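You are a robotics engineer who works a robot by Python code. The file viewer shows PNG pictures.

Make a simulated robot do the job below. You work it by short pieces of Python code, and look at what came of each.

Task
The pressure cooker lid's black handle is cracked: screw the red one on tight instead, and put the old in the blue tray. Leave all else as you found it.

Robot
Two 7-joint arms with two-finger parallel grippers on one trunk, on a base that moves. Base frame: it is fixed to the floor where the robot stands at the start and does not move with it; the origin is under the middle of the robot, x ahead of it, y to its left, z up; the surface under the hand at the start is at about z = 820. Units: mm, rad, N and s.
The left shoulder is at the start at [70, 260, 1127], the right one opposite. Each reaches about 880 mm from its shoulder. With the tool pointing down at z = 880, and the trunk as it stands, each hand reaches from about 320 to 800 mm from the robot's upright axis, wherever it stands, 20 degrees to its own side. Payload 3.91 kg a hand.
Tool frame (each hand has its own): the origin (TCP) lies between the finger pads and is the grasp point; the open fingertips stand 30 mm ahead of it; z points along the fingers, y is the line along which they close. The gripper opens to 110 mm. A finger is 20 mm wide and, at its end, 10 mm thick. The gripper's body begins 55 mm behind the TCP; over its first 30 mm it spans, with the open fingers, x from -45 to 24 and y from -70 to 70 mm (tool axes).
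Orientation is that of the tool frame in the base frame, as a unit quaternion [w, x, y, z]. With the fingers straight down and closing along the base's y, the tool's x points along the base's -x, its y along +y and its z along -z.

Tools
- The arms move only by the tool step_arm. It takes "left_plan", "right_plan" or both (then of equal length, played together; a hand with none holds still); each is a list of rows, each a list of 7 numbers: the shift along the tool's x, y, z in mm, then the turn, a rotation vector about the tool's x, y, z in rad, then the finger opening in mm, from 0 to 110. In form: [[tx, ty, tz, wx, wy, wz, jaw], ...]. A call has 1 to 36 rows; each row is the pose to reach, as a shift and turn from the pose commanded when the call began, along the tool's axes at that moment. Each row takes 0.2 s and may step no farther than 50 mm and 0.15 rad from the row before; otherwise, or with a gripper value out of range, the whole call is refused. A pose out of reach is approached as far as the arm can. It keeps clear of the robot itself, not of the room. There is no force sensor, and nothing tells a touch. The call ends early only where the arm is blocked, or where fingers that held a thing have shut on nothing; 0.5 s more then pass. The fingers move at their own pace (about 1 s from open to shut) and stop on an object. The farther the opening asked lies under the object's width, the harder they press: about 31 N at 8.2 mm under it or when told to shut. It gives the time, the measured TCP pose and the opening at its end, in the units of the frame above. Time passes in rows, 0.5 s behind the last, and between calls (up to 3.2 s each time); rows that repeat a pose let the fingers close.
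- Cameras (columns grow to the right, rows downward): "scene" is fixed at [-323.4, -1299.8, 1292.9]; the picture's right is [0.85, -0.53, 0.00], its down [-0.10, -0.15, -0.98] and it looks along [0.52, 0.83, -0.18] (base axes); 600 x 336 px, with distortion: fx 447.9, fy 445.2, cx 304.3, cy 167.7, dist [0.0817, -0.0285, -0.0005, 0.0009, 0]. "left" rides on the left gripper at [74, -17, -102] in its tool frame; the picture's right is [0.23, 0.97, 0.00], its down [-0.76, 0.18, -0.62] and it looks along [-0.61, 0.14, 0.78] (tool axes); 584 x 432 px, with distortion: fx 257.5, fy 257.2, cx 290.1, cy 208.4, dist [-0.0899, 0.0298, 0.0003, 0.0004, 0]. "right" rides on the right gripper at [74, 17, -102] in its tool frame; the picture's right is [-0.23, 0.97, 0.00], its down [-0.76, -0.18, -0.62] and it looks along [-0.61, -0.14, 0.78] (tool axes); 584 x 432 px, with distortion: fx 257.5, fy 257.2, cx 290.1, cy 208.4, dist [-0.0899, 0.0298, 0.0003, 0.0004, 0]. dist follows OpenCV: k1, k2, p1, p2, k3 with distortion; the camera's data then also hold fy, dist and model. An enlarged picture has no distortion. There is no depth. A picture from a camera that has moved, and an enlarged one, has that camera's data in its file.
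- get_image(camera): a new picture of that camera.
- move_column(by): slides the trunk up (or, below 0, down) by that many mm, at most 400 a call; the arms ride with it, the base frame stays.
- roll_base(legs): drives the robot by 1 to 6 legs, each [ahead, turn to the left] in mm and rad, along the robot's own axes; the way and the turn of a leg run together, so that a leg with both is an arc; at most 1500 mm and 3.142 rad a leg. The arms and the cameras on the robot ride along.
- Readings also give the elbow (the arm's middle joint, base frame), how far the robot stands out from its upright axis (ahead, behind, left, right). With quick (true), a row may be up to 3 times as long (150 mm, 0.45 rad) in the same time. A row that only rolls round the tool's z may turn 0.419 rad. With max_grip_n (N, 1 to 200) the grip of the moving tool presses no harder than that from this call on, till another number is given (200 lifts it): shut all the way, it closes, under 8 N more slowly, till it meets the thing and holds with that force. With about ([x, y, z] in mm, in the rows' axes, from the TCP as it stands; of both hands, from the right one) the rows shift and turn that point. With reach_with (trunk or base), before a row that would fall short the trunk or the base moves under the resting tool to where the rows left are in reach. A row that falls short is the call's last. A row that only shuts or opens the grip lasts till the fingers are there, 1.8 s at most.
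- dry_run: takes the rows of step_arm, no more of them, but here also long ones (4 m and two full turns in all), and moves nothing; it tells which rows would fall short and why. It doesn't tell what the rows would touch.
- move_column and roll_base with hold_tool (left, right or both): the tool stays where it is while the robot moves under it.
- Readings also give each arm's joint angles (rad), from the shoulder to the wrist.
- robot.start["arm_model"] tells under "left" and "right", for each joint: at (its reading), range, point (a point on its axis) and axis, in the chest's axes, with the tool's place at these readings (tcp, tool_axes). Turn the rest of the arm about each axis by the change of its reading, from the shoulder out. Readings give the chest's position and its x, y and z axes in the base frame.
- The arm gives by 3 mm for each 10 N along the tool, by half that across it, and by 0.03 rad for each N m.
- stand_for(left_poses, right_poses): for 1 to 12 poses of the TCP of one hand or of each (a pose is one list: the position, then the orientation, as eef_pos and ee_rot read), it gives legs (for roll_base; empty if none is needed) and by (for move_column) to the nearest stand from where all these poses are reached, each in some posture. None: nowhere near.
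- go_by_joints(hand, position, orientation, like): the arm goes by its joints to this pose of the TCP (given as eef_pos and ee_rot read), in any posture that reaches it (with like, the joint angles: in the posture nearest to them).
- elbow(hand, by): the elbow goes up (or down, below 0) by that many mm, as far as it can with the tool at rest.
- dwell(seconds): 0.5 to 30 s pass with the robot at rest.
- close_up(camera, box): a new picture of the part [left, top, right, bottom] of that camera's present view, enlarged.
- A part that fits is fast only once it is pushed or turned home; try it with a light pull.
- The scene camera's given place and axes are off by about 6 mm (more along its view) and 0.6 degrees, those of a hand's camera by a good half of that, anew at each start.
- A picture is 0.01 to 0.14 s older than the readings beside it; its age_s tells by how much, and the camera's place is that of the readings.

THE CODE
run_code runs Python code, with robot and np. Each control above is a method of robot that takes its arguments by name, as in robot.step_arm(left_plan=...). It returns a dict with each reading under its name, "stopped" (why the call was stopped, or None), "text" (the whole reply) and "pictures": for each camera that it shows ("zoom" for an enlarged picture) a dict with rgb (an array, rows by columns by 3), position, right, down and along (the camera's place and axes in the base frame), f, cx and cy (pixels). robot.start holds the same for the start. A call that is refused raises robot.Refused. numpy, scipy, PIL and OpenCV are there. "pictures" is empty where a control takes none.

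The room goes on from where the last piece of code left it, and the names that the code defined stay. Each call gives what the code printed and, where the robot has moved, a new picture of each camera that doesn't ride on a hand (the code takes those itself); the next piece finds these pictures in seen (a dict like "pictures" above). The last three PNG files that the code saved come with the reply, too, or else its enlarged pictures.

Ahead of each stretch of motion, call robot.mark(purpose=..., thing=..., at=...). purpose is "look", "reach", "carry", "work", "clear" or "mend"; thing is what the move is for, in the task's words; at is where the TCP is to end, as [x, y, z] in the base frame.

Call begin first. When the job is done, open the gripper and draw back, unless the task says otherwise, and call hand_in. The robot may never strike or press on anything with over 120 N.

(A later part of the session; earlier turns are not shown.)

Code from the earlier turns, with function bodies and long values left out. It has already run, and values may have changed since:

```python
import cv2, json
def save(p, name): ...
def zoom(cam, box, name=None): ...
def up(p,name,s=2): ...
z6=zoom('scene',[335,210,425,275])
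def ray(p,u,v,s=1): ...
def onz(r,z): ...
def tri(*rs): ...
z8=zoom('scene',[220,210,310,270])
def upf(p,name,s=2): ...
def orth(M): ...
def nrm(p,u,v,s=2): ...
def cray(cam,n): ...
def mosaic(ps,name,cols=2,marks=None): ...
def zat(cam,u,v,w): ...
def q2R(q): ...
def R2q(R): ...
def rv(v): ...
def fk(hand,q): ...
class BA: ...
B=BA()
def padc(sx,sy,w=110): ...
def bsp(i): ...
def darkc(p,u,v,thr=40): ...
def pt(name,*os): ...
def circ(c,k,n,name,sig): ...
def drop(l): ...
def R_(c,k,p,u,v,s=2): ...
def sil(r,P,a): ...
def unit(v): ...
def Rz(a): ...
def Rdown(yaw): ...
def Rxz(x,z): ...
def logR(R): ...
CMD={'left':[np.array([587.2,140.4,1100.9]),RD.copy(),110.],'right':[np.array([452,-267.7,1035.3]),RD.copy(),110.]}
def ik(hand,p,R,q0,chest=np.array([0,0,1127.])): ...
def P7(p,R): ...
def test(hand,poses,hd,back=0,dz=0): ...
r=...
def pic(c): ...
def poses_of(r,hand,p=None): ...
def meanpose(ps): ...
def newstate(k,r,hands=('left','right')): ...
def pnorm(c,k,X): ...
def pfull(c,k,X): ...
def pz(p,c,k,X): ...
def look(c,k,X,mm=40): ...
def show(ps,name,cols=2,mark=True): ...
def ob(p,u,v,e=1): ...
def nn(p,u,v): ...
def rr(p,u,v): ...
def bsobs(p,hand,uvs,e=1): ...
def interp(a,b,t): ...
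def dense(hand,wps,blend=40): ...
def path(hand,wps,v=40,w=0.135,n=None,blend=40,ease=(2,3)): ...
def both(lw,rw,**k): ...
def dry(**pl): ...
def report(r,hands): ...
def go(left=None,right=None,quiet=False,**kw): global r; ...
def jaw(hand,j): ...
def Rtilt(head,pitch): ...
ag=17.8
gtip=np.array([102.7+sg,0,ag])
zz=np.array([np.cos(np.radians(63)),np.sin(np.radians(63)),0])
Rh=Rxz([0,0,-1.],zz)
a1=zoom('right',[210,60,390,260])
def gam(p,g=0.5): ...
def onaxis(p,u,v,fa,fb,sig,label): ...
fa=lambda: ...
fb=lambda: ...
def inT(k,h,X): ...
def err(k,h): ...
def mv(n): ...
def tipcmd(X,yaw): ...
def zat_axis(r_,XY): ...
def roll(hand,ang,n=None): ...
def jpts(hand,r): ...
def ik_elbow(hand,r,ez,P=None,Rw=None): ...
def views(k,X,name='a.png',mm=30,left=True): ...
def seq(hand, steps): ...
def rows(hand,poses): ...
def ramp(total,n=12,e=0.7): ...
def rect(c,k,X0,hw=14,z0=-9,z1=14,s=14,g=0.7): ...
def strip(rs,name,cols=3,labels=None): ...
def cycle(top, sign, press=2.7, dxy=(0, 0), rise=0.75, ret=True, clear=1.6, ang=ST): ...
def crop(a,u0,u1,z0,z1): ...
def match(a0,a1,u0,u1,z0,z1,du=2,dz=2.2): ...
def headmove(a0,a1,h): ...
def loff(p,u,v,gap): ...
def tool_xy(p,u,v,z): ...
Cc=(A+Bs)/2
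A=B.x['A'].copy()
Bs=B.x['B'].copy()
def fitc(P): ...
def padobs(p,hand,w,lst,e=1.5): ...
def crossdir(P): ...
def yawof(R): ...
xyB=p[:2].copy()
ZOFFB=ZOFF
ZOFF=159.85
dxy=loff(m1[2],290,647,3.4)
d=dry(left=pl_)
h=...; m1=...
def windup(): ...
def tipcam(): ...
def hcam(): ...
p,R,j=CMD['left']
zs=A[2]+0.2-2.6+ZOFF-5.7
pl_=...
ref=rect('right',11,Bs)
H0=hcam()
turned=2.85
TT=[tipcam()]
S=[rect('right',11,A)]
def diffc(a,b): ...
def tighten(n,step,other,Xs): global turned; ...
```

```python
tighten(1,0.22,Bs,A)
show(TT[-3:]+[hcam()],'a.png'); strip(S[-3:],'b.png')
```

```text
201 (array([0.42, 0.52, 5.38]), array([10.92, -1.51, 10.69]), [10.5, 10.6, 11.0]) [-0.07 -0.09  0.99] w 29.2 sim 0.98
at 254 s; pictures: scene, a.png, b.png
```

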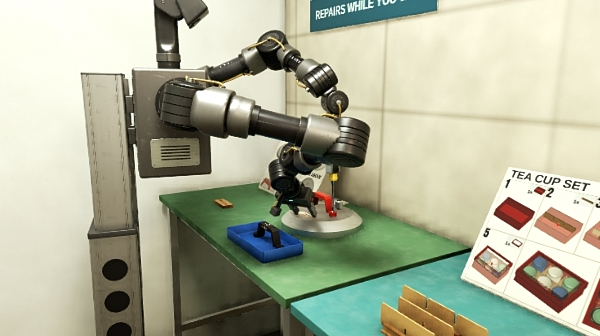

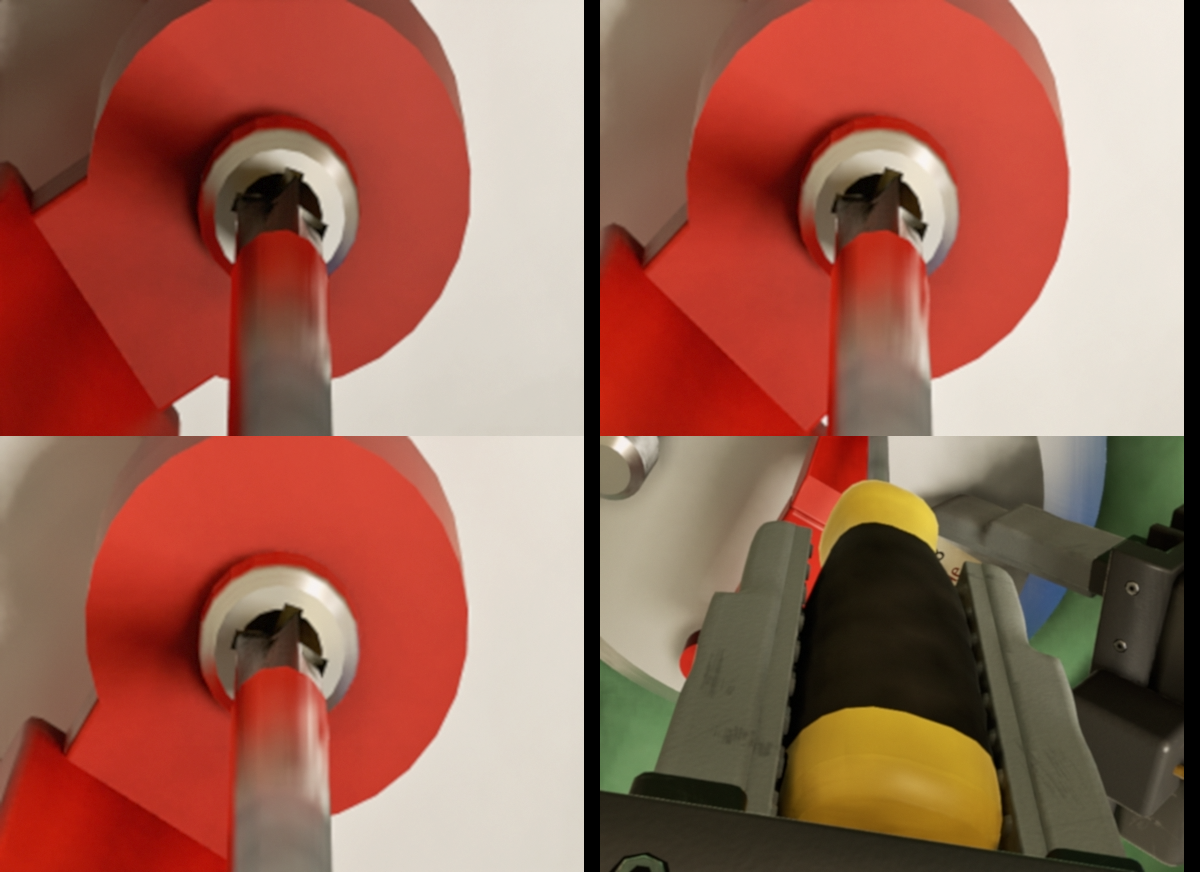

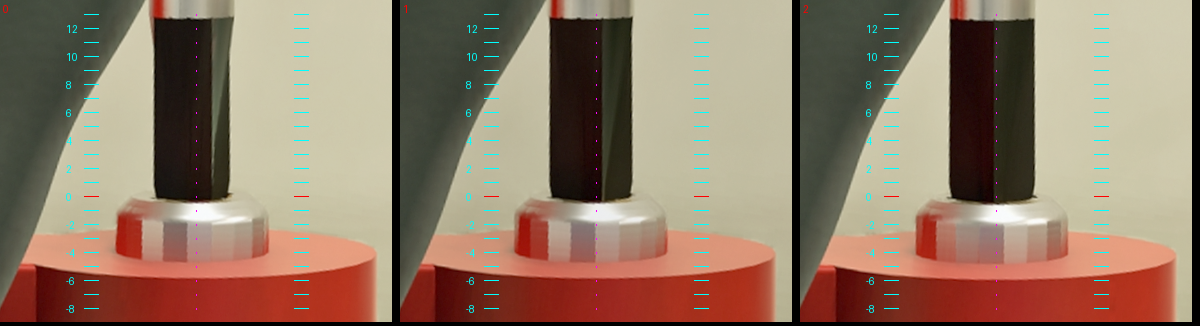

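```python
tighten(1,0.22,Bs,A)
show(TT[-3:]+[hcam()],'a.png'); strip(S[-3:],'b.png')
```

```text
214 (array([0.21, 1.26, 6.01]), array([ 5.03, -0.28, 16.62]), [17.6, 16.6, 15.7]) [-0.07 -0.01  0.99] w 29.2 sim 0.98
at 255 s; pictures: scene, a.png, b.png
```

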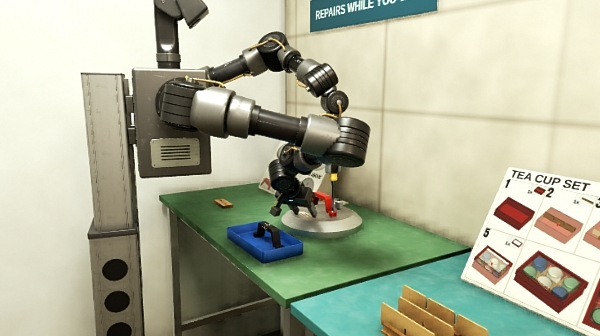

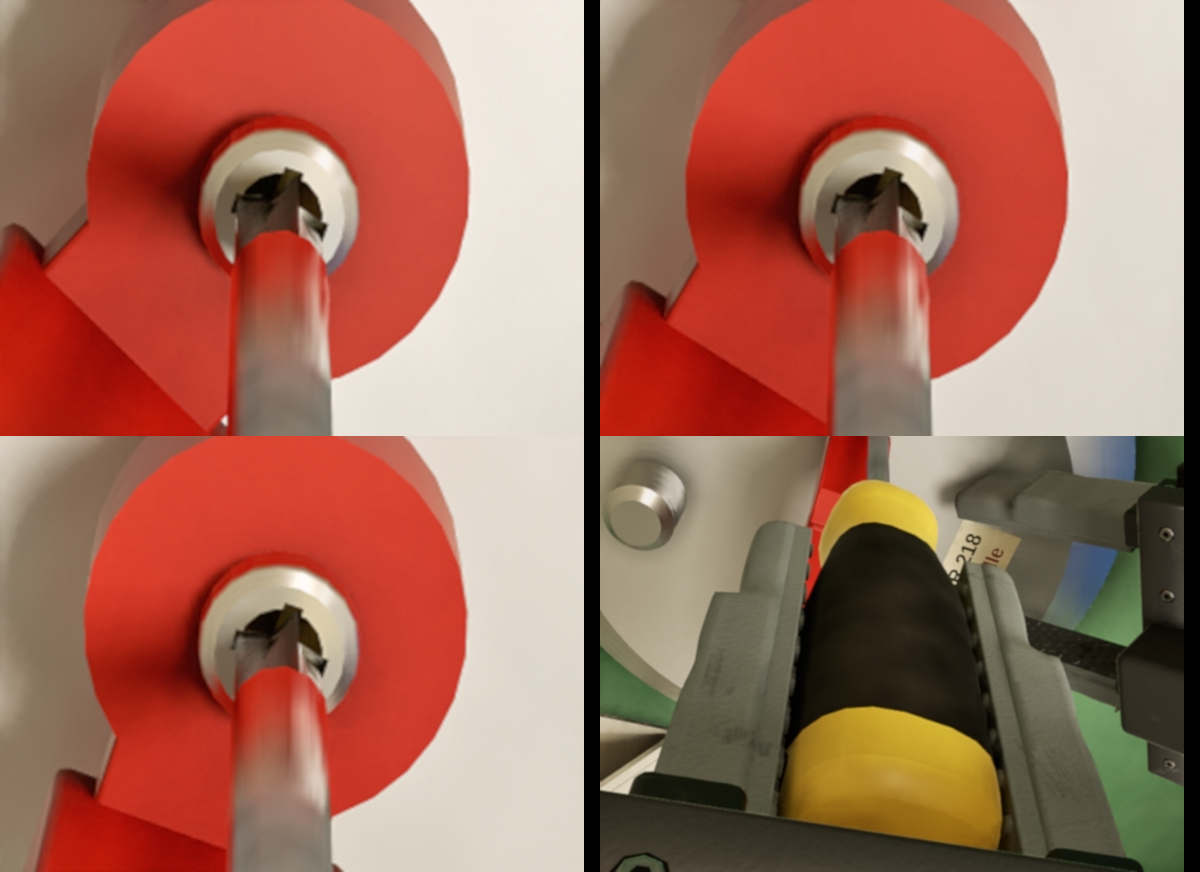

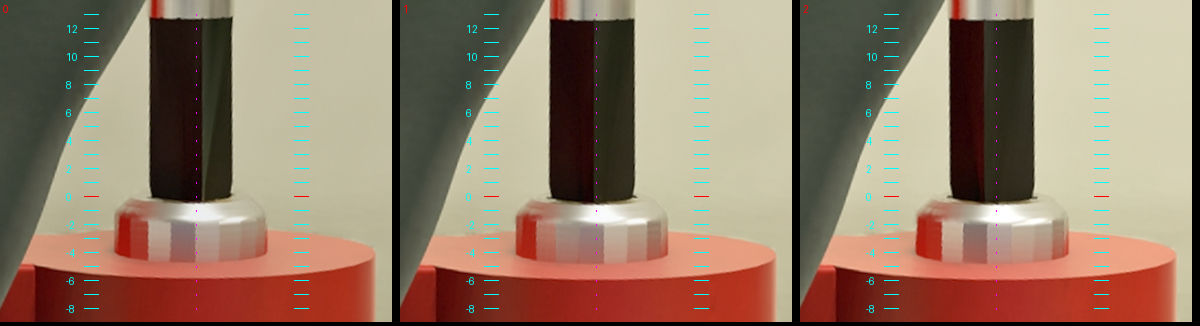

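```python
tighten(1,0.22,Bs,A)
show(TT[-3:]+[hcam()],'a.png'); strip(S[-3:],'b.png')
```

```text
226 (array([-0.56,  0.5 ,  5.08]), array([ 6.63, -6.28, 26.25]), [26.6, 26.1, 26.0]) [-0.07 -0.09  0.98] w 29.2 sim 0.98
at 255 s; pictures: scene, a.png, b.png
```

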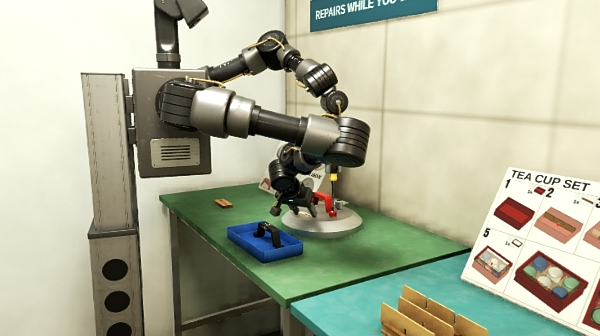

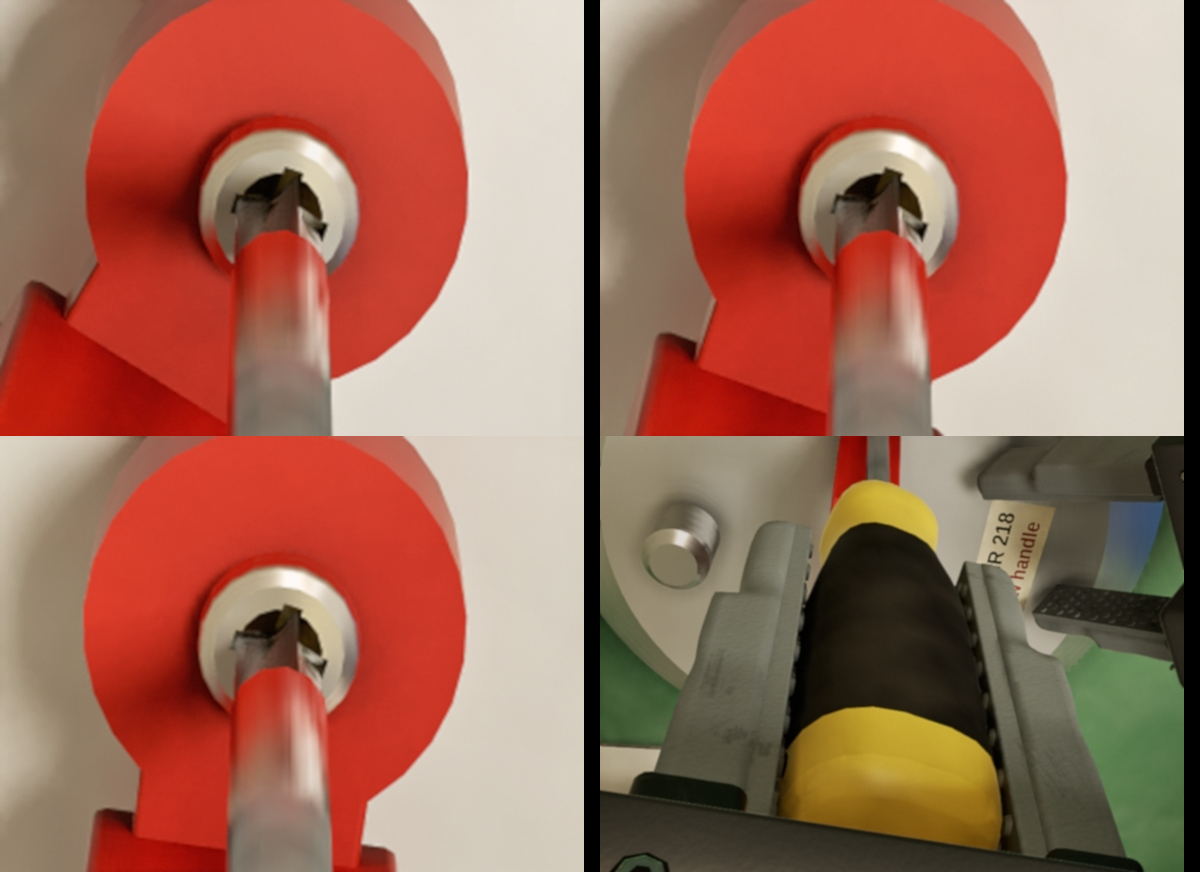

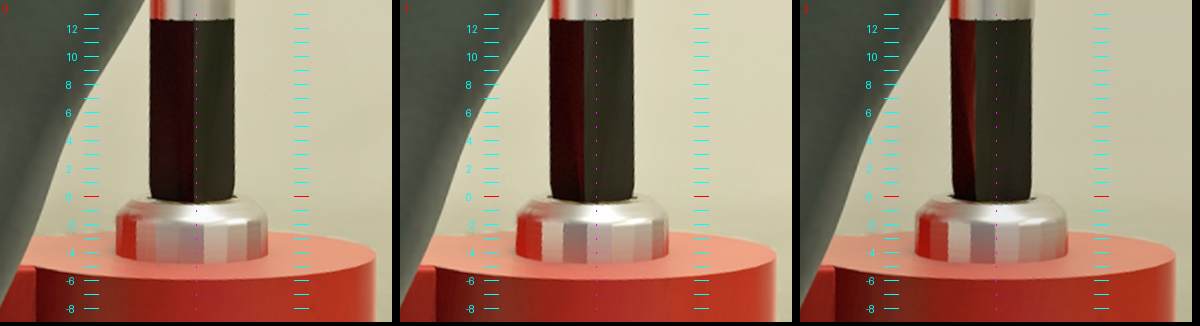

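```python
tighten(1,0.17,Bs,A)
show(TT[-3:]+[hcam()],'a.png'); strip(S[-3:],'b.png')
```

```text
236 (array([-0.27,  1.21,  5.28]), array([ 2.57, -2.6 , 21.76]), [22.5, 20.7, 22.1]) [ 0.   -0.09  0.98] w 29.2 sim 0.98
at 256 s; pictures: scene, a.png, b.png
```

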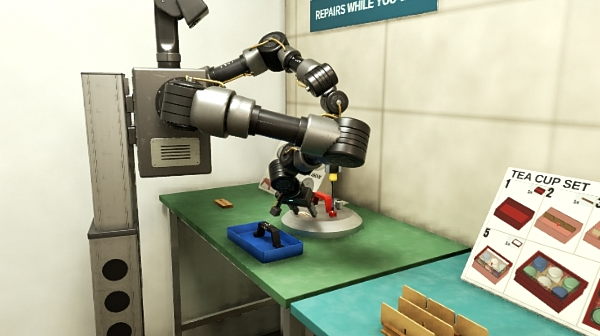

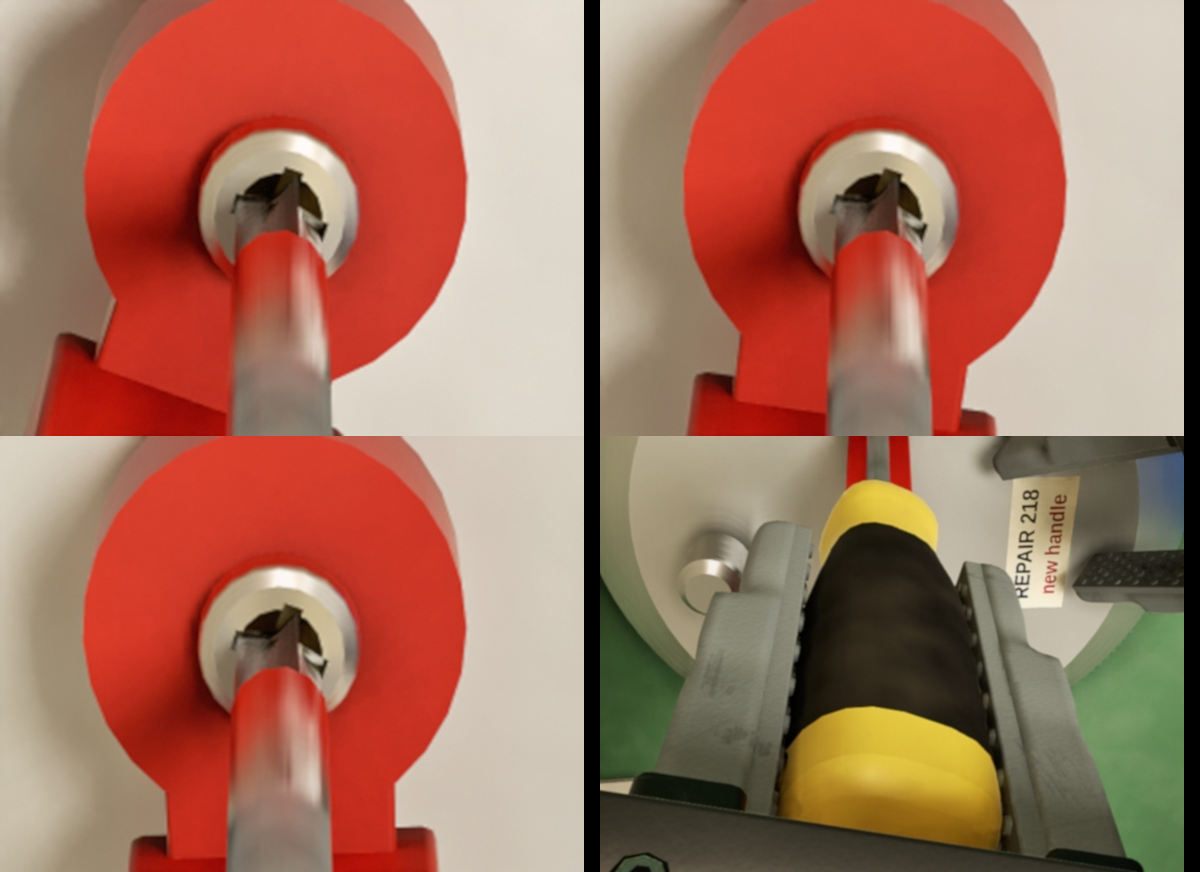

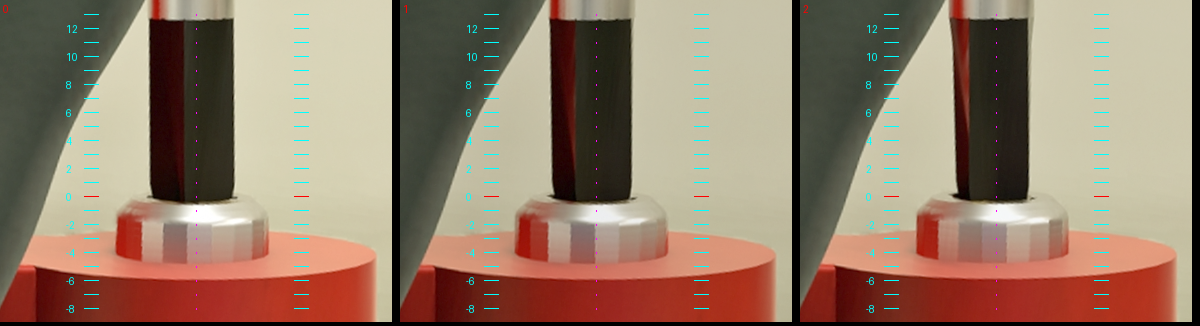

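```python
SA=S[-1]
p,R,j=CMD['left']; y0=yawof(R)-360; print(y0)
tot=np.radians(-56.5-y0); print(np.degrees(tot))
first=[(p,R@Rz(-0.07),j),(p+[0,0,7],R@Rz(-0.07),j),(p+[0,0,12],R@Rz(-0.07),j)]+[(p+[0,0,12],R@Rz(-0.07-a),j) for a in np.cumsum([0.3]+[0.41]*6)]
keep=list(CMD['left']); CMD['left']=list(first[-1]); R1_=first[-1][1]; R2=R@Rz(-tot)
ZOFFA=ZOFF; ZOFF=ZOFFB; zc=950+ZOFF; pB=np.r_[xyB,Bs[2]+0.5+3+ZOFF]
mi=lambda t: interp((p,R1_,0),(p,R2,0),t)[1]
second=path('left',[(np.r_[p[:2],zc],mi(0.26),0),(np.r_[xyB,zc],mi(0.85),0),(pB,R2,0)],v=28,blend=25,ease=(1,4))
CMD['left']=keep; pl_=first+second
d=dry(left=pl_); print(d,len(pl_))
if d.startswith('every'):
    robot.mark(purpose='reach',thing='second screw in the red handle',at=[float(a) for a in pB.round(0)])
    go(left=pl_)
    newstate(34,r); m1=[gam(look('left',34,Bs,30))]; show(m1,'a.png',mark=False)
    fine=lambda X: rect('right',11,X,hw=9.5,z0=-8,z1=5,s=30)
    strip([fine(A),fine(Bs)],'b.png',cols=2)
```

```text
-290.7593465412181
234.25934654121815
every row is in reach 23
left pos [505.6, -37.1, 1049.9] err [-0.6  -0.74  0.61] rot err [ 7.  0. -1.] w 29.2 q [2.014, 0.162, -1.974, 1.772, -1.166, 0.361, 2.403]
t 261.1 chest [-1.1, -0.1, 1235.7] stopped None
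state 34 left [ 505.29  -36.23 1049.66] minus cmd [-0.91  0.13  0.37] [ 7.16  0.07 -1.7 ]
state 34 right [ 415.22 -125.78  893.67] minus cmd [-0.96  0.08  2.21] [ 1.84 -3.86  2.02]
at 261 s; pictures: scene, a.png, b.png
```

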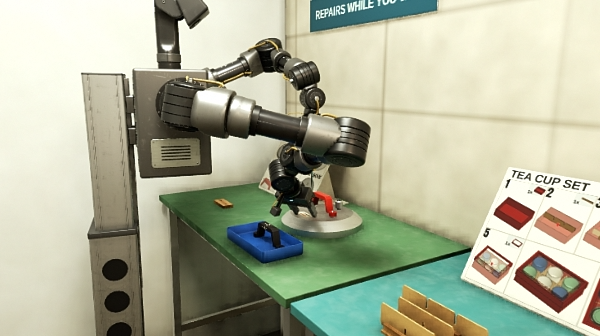

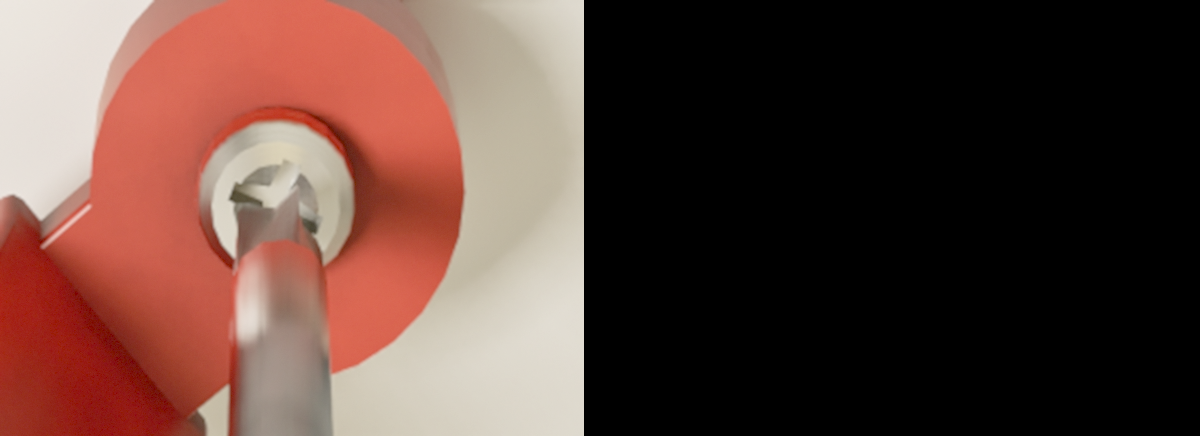

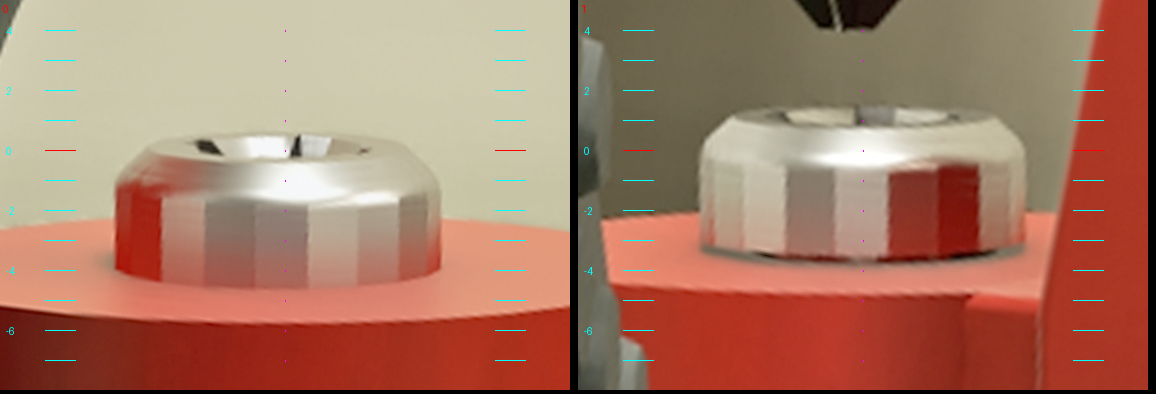

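```python
p,R,j=CMD['left']; xy=p[:2]+[0.35,-0.5]; zs=Bs[2]+0.2-2.6+ZOFF-5.2
pl_=[(np.r_[xy,Bs[2]+1+ZOFF],R,j),(np.r_[xy,Bs[2]+0.5-2.2+ZOFF],R,j),(np.r_[xy,zs+2],R,j),(np.r_[xy,zs],R,j)]+[(np.r_[xy,zs],R@Rz(a),j) for a in (0.25,0.62,1.0,1.4,1.8,2.2,2.55,2.85,3.1,3.3,3.5,3.65)]
ref=rect('right',11,A)
robot.mark(purpose='work',thing='second screw in the red handle',at=[float(a) for a in np.r_[xy,zs].round(0)])
go(left=pl_); turned=3.65
print(np.degrees(turned),windup(),match(ref,rect('right',11,A),-6,6,-5,1.5))
TT=[tipcam()]; S=[rect('right',11,Bs)]
show(TT+[hcam()],'a.png'); strip([fine(A),fine(Bs)],'b.png',cols=2)
```

```text
left pos [506.0, -37.0, 1043.0] err [-0.55 -0.14  4.81] rot err [14.  4. 13.] w 29.2 q [2.152, 0.072, -2.239, 1.794, -0.86, 0.443, -1.147]
t 264.7 chest [-2.6, -0.0, 1235.8] stopped None
209.12959522275048 (array([-0.76,  0.26,  5.41]), array([13.62,  2.72, 12.62]), [12.8, 11.6, 13.4]) [-0.07 -0.23  0.99]
at 265 s; pictures: scene, a.png, b.png
```

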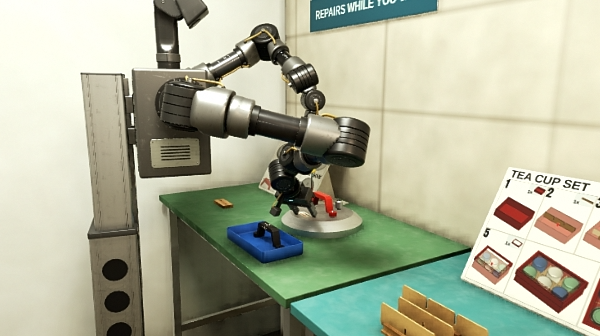

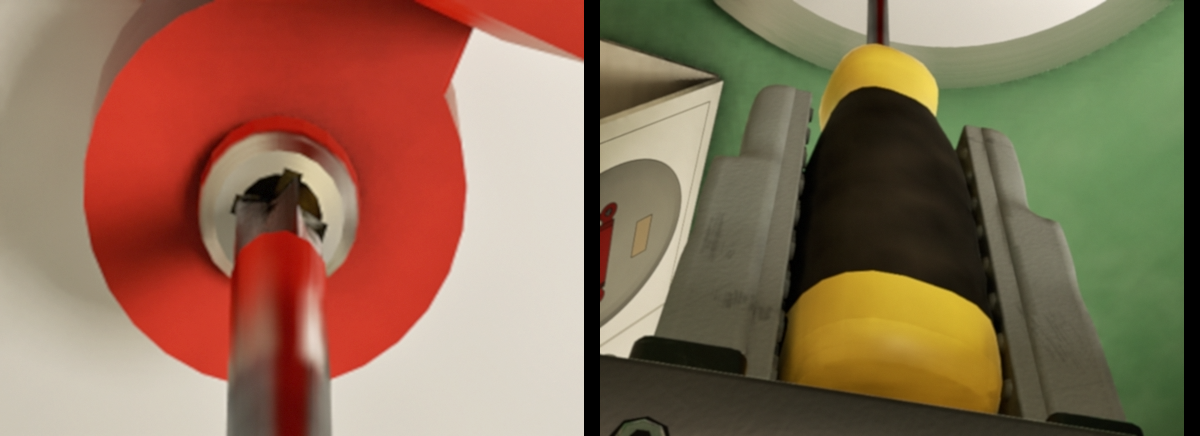

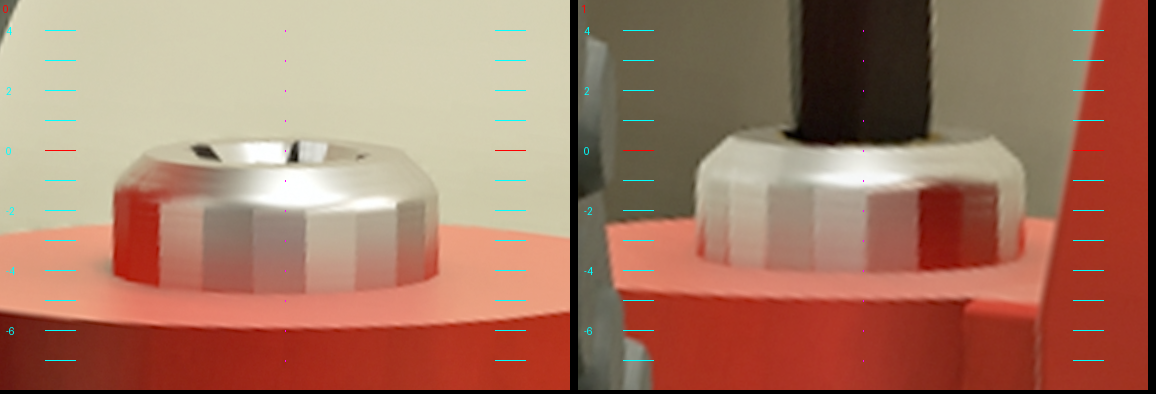

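```python
go(left=seq('left',[(0,0.13),(0,0.27),(0,0.40),(0,0.50)]),quiet=True); turned+=0.5
print(np.degrees(turned),windup(),match(ref,rect('right',11,A),-6,6,-5,1.5))
TT.append(tipcam()); show(TT+[hcam()],'a.png'); strip([fine(A),fine(Bs)],'b.png',cols=2)
```

```text
237.77748497929167 (array([-0.98,  0.64,  5.08]), array([ 8.56,  1.05, 27.92]), [27.8, 26.5, 29.5]) [-0.07 -0.16  0.99]
at 266 s; pictures: scene, a.png, b.png
```

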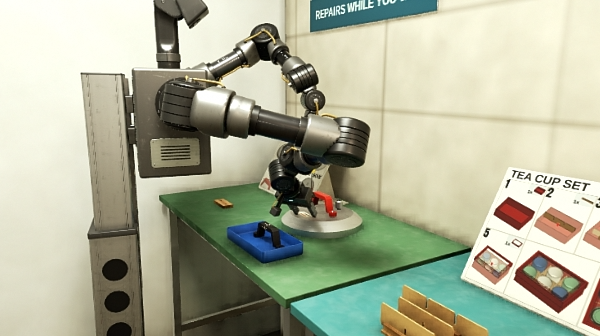

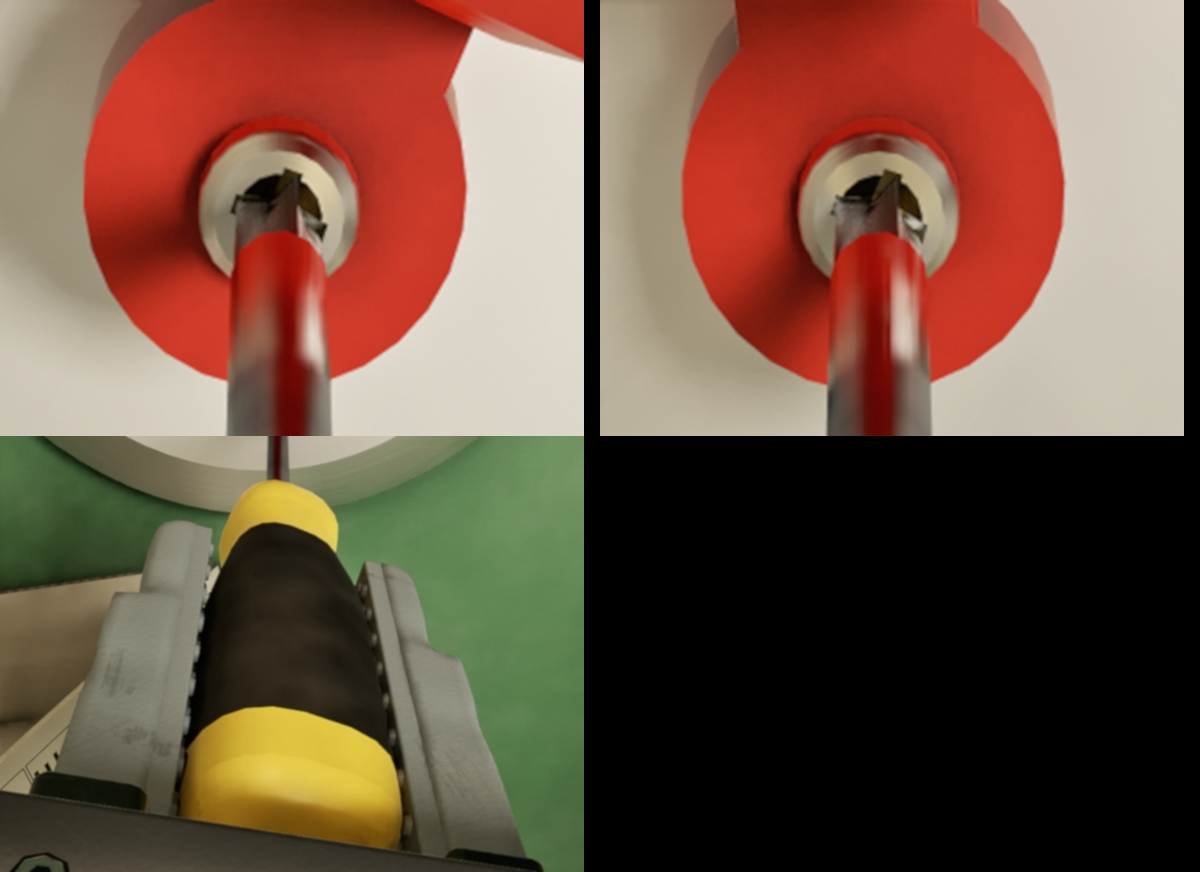

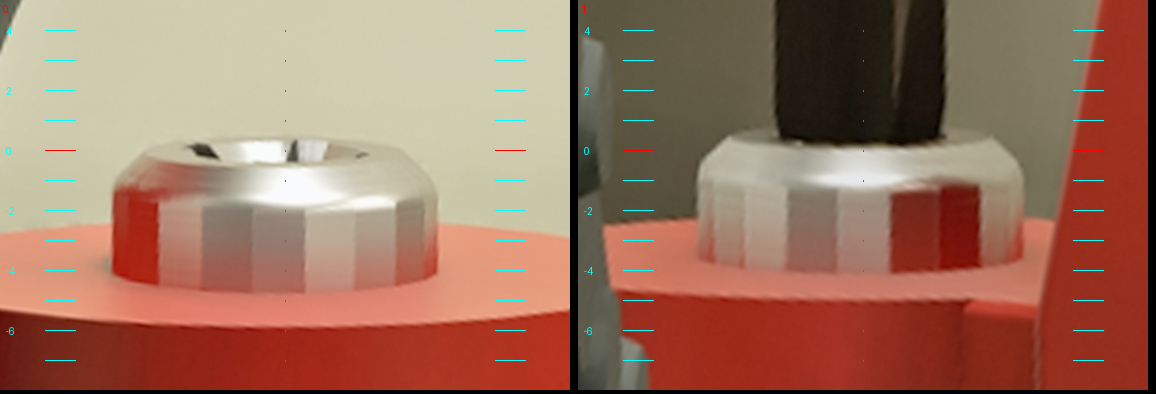

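```python
p,R,j=CMD['left']; y0=yawof(R)-360; RLh=R@Rz(-np.radians(-207-y0)); pLh=np.r_[p[:2],945+ZOFF]
first=[(p,R@Rz(-0.07),j),(p+[0,0,7],R@Rz(-0.07),j),(p+[0,0,13],R@Rz(-0.07),j)]
keep=list(CMD['left']); CMD['left']=list(first[-1]); second=path('left',[(pLh,RLh,0)],w=0.145,ease=(1,2)); CMD['left']=keep; pl_=first+second
axp=np.array([506.5,-36.2,945+156.7]); ph2=axp-ag*zz
pR,RR,_=CMD['right']
pr_=jaw('right',56)*3+path('right',[(pR+[-4,0,35],RR,56),(ph2-75*zz,Rh,56),(ph2,Rh,52)],v=28,w=0.125,blend=25,ease=(2,5))
pl_+=[pl_[-1]]*(len(pr_)-len(pl_))
for (p,R,j),l in zip(pr_,pl_): print(p,'f',p+R@[0,0,30],'L',l[0],round(yawof(l[1])))
d=dry(left=pl_,right=pr_); print(d,len(pl_),len(pr_))
q,J=ik_elbow('right',r,1150,ph2,Rh); print(q,[a[0].round(0) for a in J[3:]])
```

```text
[ 416.18 -125.87  891.46] f [ 434.23 -115.45  869.88] L [ 506.55  -36.86 1038.19] 70
[ 416.18 -125.87  891.46] f [ 434.23 -115.45  869.88] L [ 506.55  -36.86 1045.19] 70
[ 416.18 -125.87  891.46] f [ 434.23 -115.45  869.88] L [ 506.55  -36.86 1051.19] 70
[ 415.4  -125.87  898.25] f [ 433.45 -115.45  876.67] L [ 506.55  -36.86 1053.71] 74
[ 413.76 -125.8   918.67] f [ 431.87 -115.16  897.24] L [ 506.55  -36.86 1058.73] 82
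[ 417.87 -125.11  945.3 ] f [ 436.49 -112.28  925.58] L [ 506.55  -36.86 1063.76] 90
[ 424.36 -124.24  967.35] f [ 443.31 -108.76  949.99] L [ 506.55  -36.86 1068.79] 97
[ 430.86 -123.37  989.2 ] f [ 449.8  -105.42  974.39] L [ 506.55  -36.86 1073.81] 105
[ 437.37 -122.5  1011.05] f [ 455.96 -102.29  998.96] L [ 506.55  -36.86 1078.84] 113
[ 443.88 -121.63 1032.89] f [ 461.77  -99.39 1023.64] L [ 506.55  -36.86 1083.86] 121
[ 450.38 -120.76 1054.74] f [ 467.25  -96.77 1048.41] L [ 506.55  -36.86 1088.89] 129
[ 456.89 -119.89 1076.59] f [ 472.41  -94.44 1073.21] L [ 506.55  -36.86 1093.92] 137
[ 466.8  -111.73 1097.34] f [ 480.78  -85.19 1096.75] L [ 506.55  -36.86 1098.94] 145
[ 478.56  -91.03 1101.7 ] f [ 492.18  -64.3  1101.7 ] L [ 506.55  -36.86 1102.71] 151
[ 487.25  -73.98 1101.7 ] f [ 500.87  -47.25 1101.7 ] L [ 506.55  -36.86 1103.97] 153
[ 493.45  -61.8  1101.7 ] f [ 507.07  -35.07 1101.7 ] L [ 506.55  -36.86 1103.97] 153
[ 497.18  -54.5  1101.7 ] f [ 510.8   -27.77 1101.7 ] L [ 506.55  -36.86 1103.97] 153
[ 498.42  -52.06 1101.7 ] f [ 512.04  -25.33 1101.7 ] L [ 506.55  -36.86 1103.97] 153
every row is in reach 18 18
[ 1.33  0.53 -1.75  1.99  0.23 -0.12  1.26] [array([ 293., -503., 1150.]), array([ 385., -294., 1099.]), array([ 412., -221., 1102.]), array([ 437., -172., 1102.])]
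at 266 s; pictures: scene
```

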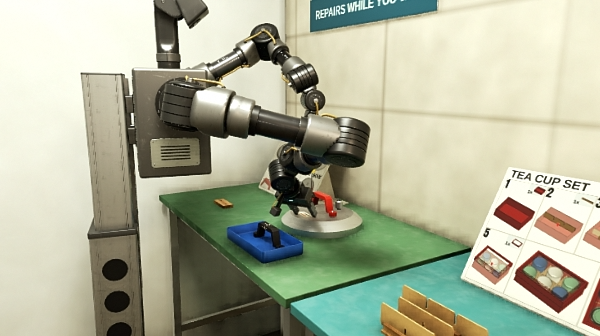

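```python
robot.mark(purpose='reach',thing='screwdriver',at=[float(a) for a in ph2.round(0)])
go(left=pl_,right=pr_)
newstate(35,r)
TL2=np.array([0.9,-0.1,159.4])
print('tip in R',inT(35,'right',B.W(35,'left',TL2)),'tcpL in R',inT(35,'right',B.W(35,'left',[0,0,0])))
m1=[pic('left'),gam(pic('right'),.7),gam(look('right',35,B.W(35,'left',[0.3,0,56.7]),50),.7),look('scene',35,Cc+[0,0,20],170)]; show(m1,'a.png')
```

```text
left pos [506.9, -36.5, 1105.2] err [0.35 0.36 1.23] rot err [ 4. -5. -1.] w 29.2 q [2.159, 0.148, -2.016, 1.758, -1.121, 0.503, -0.225]
right pos [498.7, -52.1, 1101.8] err [ 0.28 -0.04  0.1 ] rot err [-1. -1. -0.] w 51.7 q [1.201, 0.541, -1.552, 2.004, 0.07, -0.12, 1.208]
t 269.8 chest [-0.3, 0.1, 1236.8] stopped None
state 35 left [ 506.53  -36.52 1104.94] minus cmd [-0.01  0.34  0.97] [ 5.13 -3.82 -1.59]
state 35 right [ 498.25  -51.28 1101.49] minus cmd [-0.17  0.78 -0.21] [-1.23  0.59  1.67]
tip in R [155.92  -2.66  17.6 ] tcpL in R [-3.47 -0.71 16.9 ]
a.png 2 right pred 293.6 661.8 f 1221.8
a.png 3 scene pred 903.7 604.0 f 5094.6
at 270 s; pictures: scene, a.png
```

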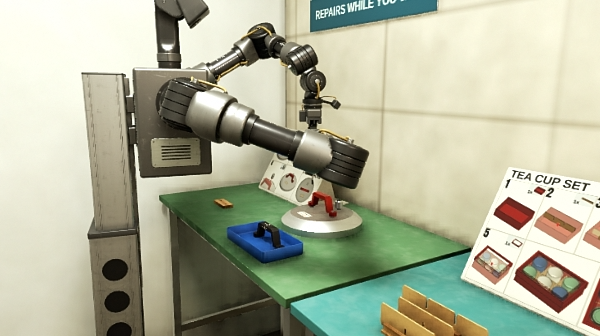

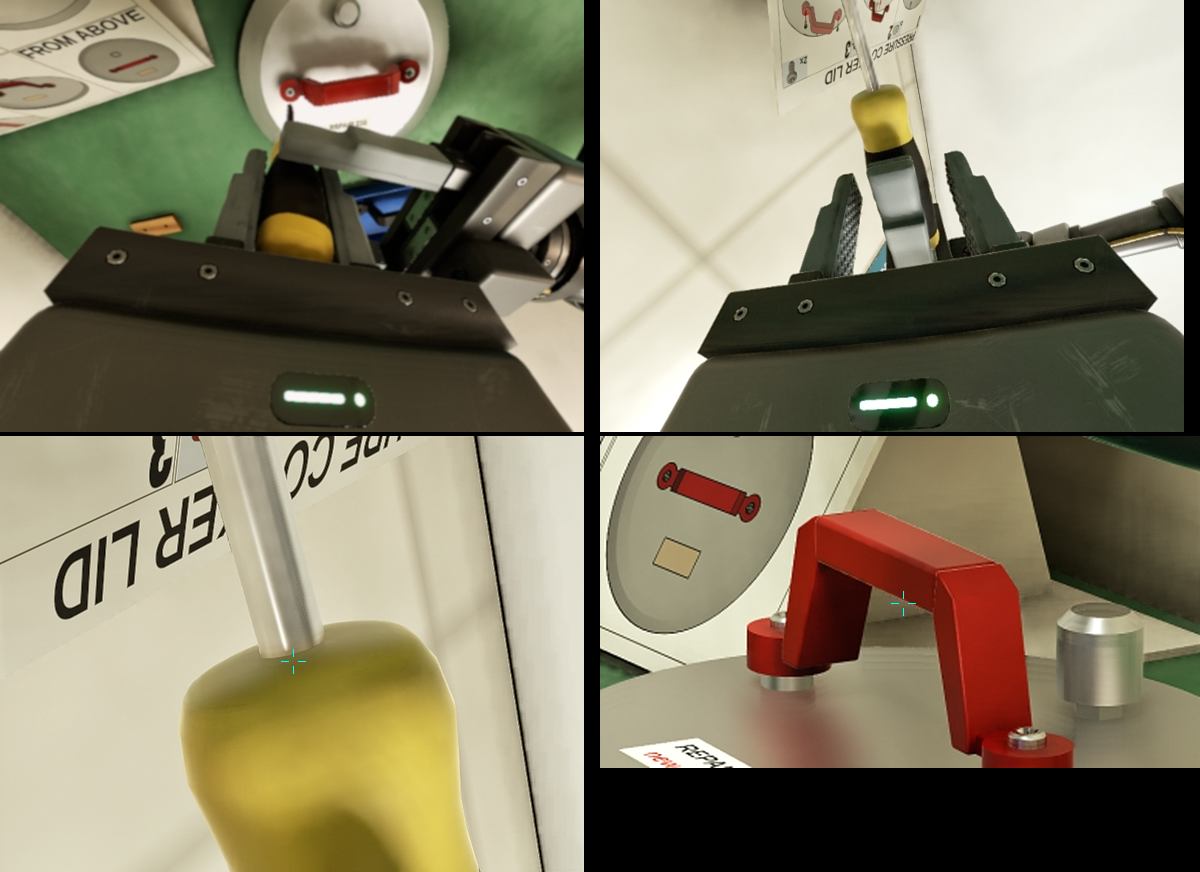

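```python
go(right=jaw('right',0),max_grip_n=200)
if 29<r['right_width']<35:
    p,R,j=CMD['left']
    robot.mark(purpose='clear',thing='screwdriver',at=[505.,70.,1205.])
    go(left=jaw('left',50))
    pl_=path('left',[(p+[0,0,105],R,50),([505,70,1205],R,80)],v=35,blend=18,ease=(2,3))
    d=dry(left=pl_); print(d)
    if d.startswith('every'): go(left=pl_)
    newstate(36,r)
    tip0=B.x['tip'].copy(); root0=B.x['root'].copy(); ax0=unit(root0-tip0)
    Rg0=Rxz(-ax0,unit(np.cross(ax0,np.cross(ax0,[0,0,1])))); pg0=root0+ax0*54-Rg0[:,2]*17.6; print(pg0,pg0+Rg0@[10,0,30])
    mi=lambda t: interp((p,Rh,0),(p,Rg0,0),t)[1]
    pr_=path('right',[(ph2+[-25,-150,-15],mi(0.25),0),(pg0+[0,0,70],Rg0,0),(pg0+[0,0,2],Rg0,0)],v=32,w=0.115,blend=45,ease=(3,5))+[(pg0,Rg0,0)]
    for p,R,j in pr_[::2]: print(p,'tip',p+R@gtip,'butt',p+R@[-48,0,ag],'cam',p+R@[85,12,-110])
    print(dry(right=pr_),len(pr_))
    show([gam(pic('right'),.7),gam(zoom('right',[210,60,390,260]),.7),a1],'a.png')
```

```text
right pos [499.0, -52.3, 1101.5] err [ 0.58 -0.24 -0.2 ] rot err [0. 0. 3.] w 32.8 q [1.201, 0.541, -1.552, 2.004, 0.07, -0.122, 1.206]
t 270.6 chest [-0.3, -0.0, 1236.8] stopped None
left pos [506.7, -37.5, 1103.6] err [ 0.15 -0.64 -0.37] rot err [ 7. -3. -1.] w 49.9 q [2.159, 0.147, -2.016, 1.758, -1.121, 0.504, -0.223]
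t 271.4 chest [-0.3, 0.1, 1236.8] stopped None
every row is in reach
left pos [505.7, 68.5, 1205.3] err [ 0.7 -1.5  0.3] rot err [4. 2. 1.] w 81.3 q [2.403, 0.393, -2.033, 1.871, -1.237, 0.689, -0.4]
t 273.8 chest [-0.5, -0.0, 1236.4] stopped None
state 36 left [ 505.28   68.86 1206.23] minus cmd [ 0.28 -1.14  1.23] [1.59 0.48 0.28]
state 36 right [ 497.83  -51.27 1101.1 ] minus cmd [-0.59  0.79 -0.6 ] [-1.93  1.07  1.42]
[ 515.12 -389.26  851.84] [ 507.22 -392.02  821.34]
[ 497.59  -57.02 1101.2 ] tip [504.24 -42.52 944.31] butt [ 506.22  -40.8  1148.99] cam [ 435.68 -149.98 1017.58]
[ 490.98  -96.69 1097.24] tip [485.86 -92.82 939.66] butt [ 503.92  -77.76 1143.  ] cam [ 419.26 -192.21 1025.11]
[ 481.06 -156.2  1091.29] tip [ 457.58 -167.3   935.73] butt [ 500.33 -133.81 1133.1 ] cam [ 396.24 -253.33 1037.98]
[ 477.45 -210.44 1074.99] tip [ 430.66 -237.98  926.92] butt [ 504.08 -184.92 1110.48] cam [ 379.54 -305.82 1046.93]
[ 483.29 -246.38 1047.67] tip [ 412.08 -288.1   913.28] butt [ 516.86 -219.06 1075.01] cam [ 375.85 -335.41 1047.7 ]
[ 490.57 -279.07 1018.88] tip [ 396.46 -330.9   903.43] butt [ 529.82 -251.62 1036.97] cam [ 378.59 -357.44 1046.93]
[ 497.86 -311.77  990.09] tip [ 383.45 -369.14  897.93] butt [ 541.25 -285.87  998.27] cam [ 386.52 -375.66 1044.78]
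[ 505.14 -344.46  961.29] tip [ 374.02 -402.56  895.69] butt [ 550.96 -321.71  959.38] cam [ 399.62 -390.74 1039.99]
[ 512.42 -377.16  927.1 ] tip [ 368.95 -431.14  890.05] butt [ 558.84 -359.01  915.38] cam [ 417.62 -403.53 1026.02]
[ 515.12 -389.26  881.12] tip [ 368.3  -440.52  854.89] butt [ 561.28 -373.15  865.94] cam [ 425.43 -407.87  986.37]
[ 515.12 -389.26  856.87] tip [ 368.3  -440.52  830.64] butt [ 561.28 -373.15  841.69] cam [ 425.43 -407.87  962.12]
[ 515.12 -389.26  851.84] tip [ 368.3  -440.52  825.61] butt [ 561.28 -373.15  836.66] cam [ 425.43 -407.87  957.09]
every row is in reach 23
at 274 s; pictures: scene, a.png
```

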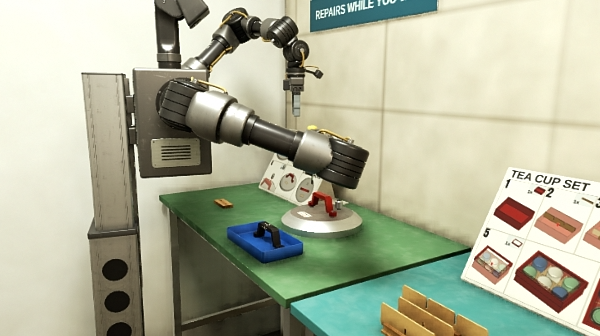

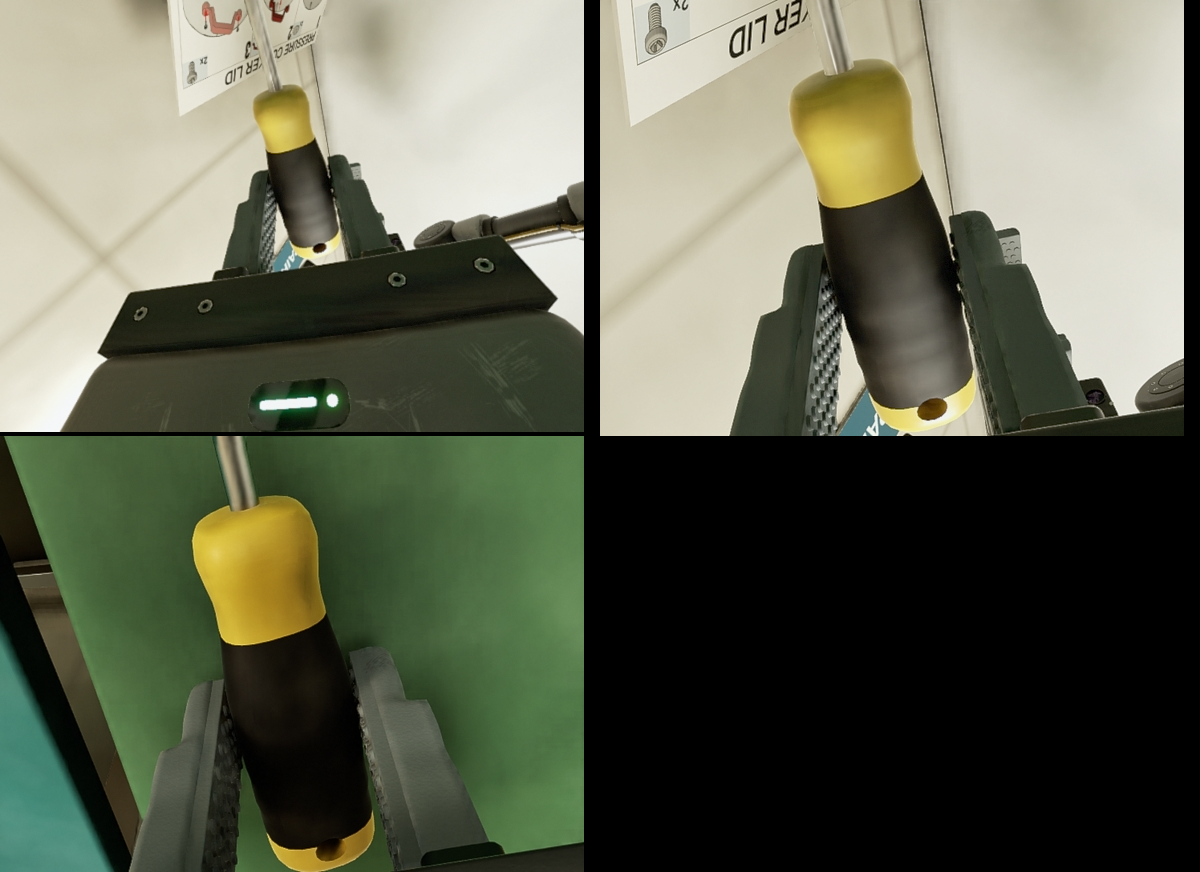

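```python
robot.mark(purpose='carry',thing='screwdriver',at=[float(a) for a in pg0.round(0)])
pr_=path('right',[(ph2+[-25,-150,-8],mi(0.25),0),(pg0+[0,0,70],Rg0,0),(pg0+[0,0,2],Rg0,0)],v=32,w=0.115,blend=45,ease=(3,5))+[(pg0-[0,0,0.5],Rg0,0)]
go(right=pr_)
newstate(37,r,('right',))
show([look('scene',37,pg0-[0,0,15],130),zoom('right',[210,60,390,260])],'a.png',mark=False)
```

```text
right pos [515.3, -390.2, 853.7] err [ 0.18 -0.94  2.36] rot err [ 1. -1. -2.] w 32.7 q [1.553, 0.492, -2.011, 1.389, -1.075, 0.044, 1.927]
t 278.8 chest [0.2, -0.4, 1237.1] stopped None
state 37 right [ 515.06 -389.44  853.86] minus cmd [-0.06 -0.18  2.52] [ 0.38 -0.34 -1.88]
at 279 s; pictures: scene, a.png
```

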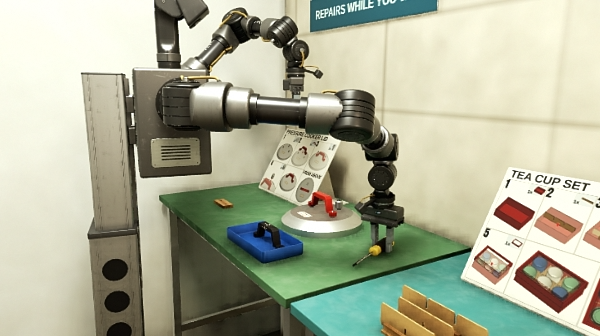

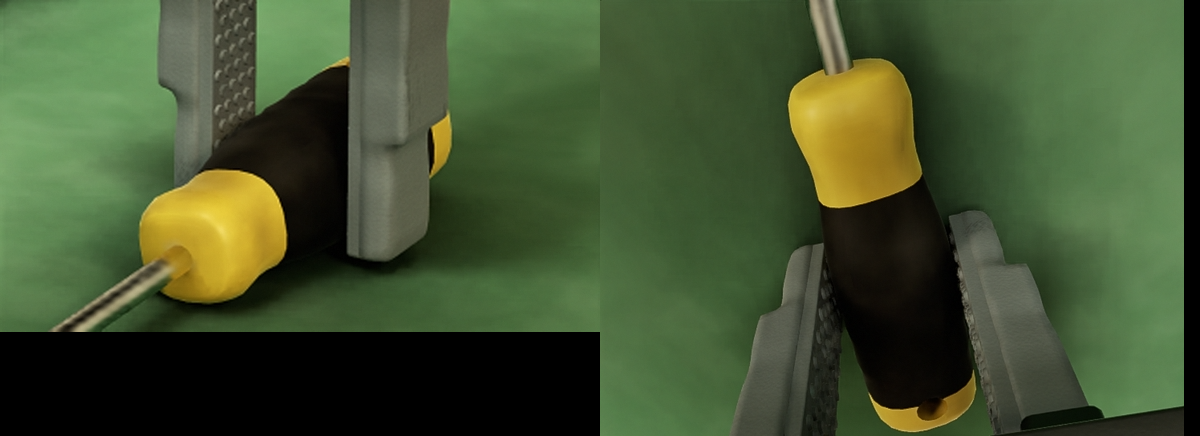

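```python
robot.mark(purpose='clear',thing='screwdriver',at=[470.,-370.,1040.])
p,R,j=CMD['right']
go(right=[(p+[0,0,1.8],R,0),(p+[0,0,1.8],R,46)])
go(right=path('right',[(p+[0,0,70],R,50),([470,-370,1040],Rdown(19),80)],v=35,blend=30,ease=(3,3)))
newstate(38,r)
e1=zoom('scene',[215,110,425,280]); up(e1,'a.png')
show([look('scene',38,A,50),look('scene',38,Bs,50),look('scene',38,[264,-178,850],220),zoom('scene',[335,210,425,275]),z8,z6],'b.png',mark=False)
show([pic('left'),pic('right'),gam(look('left',38,Bs,40),.8),gam(look('right',38,A,40),.8)],'c.png',mark=False)
```

```text
right pos [515.6, -390.2, 853.3] err [ 0.48 -0.94  0.16] rot err [ 1. -1. -2.] w 46.5 q [1.553, 0.494, -2.009, 1.391, -1.075, 0.042, 1.929]
t 279.4 chest [0.7, 0.5, 1235.7] stopped None
right pos [470.0, -369.4, 1040.3] err [0.  0.6 0.3] rot err [ 1. -6.  2.] w 78.9 q [1.995, 0.539, -2.058, 1.754, -1.244, 0.305, 2.189]
t 281.7 chest [0.4, -1.2, 1237.7] stopped None
state 38 left [ 505.31   68.08 1206.91] minus cmd [ 0.31 -1.92  1.91] [2.22 0.86 0.44]
state 38 right [ 469.92 -369.8  1039.77] minus cmd [-0.08  0.2  -0.23] [ 2.33 -5.75  1.26]
at 282 s; pictures: scene, a.png, b.png, c.png
```

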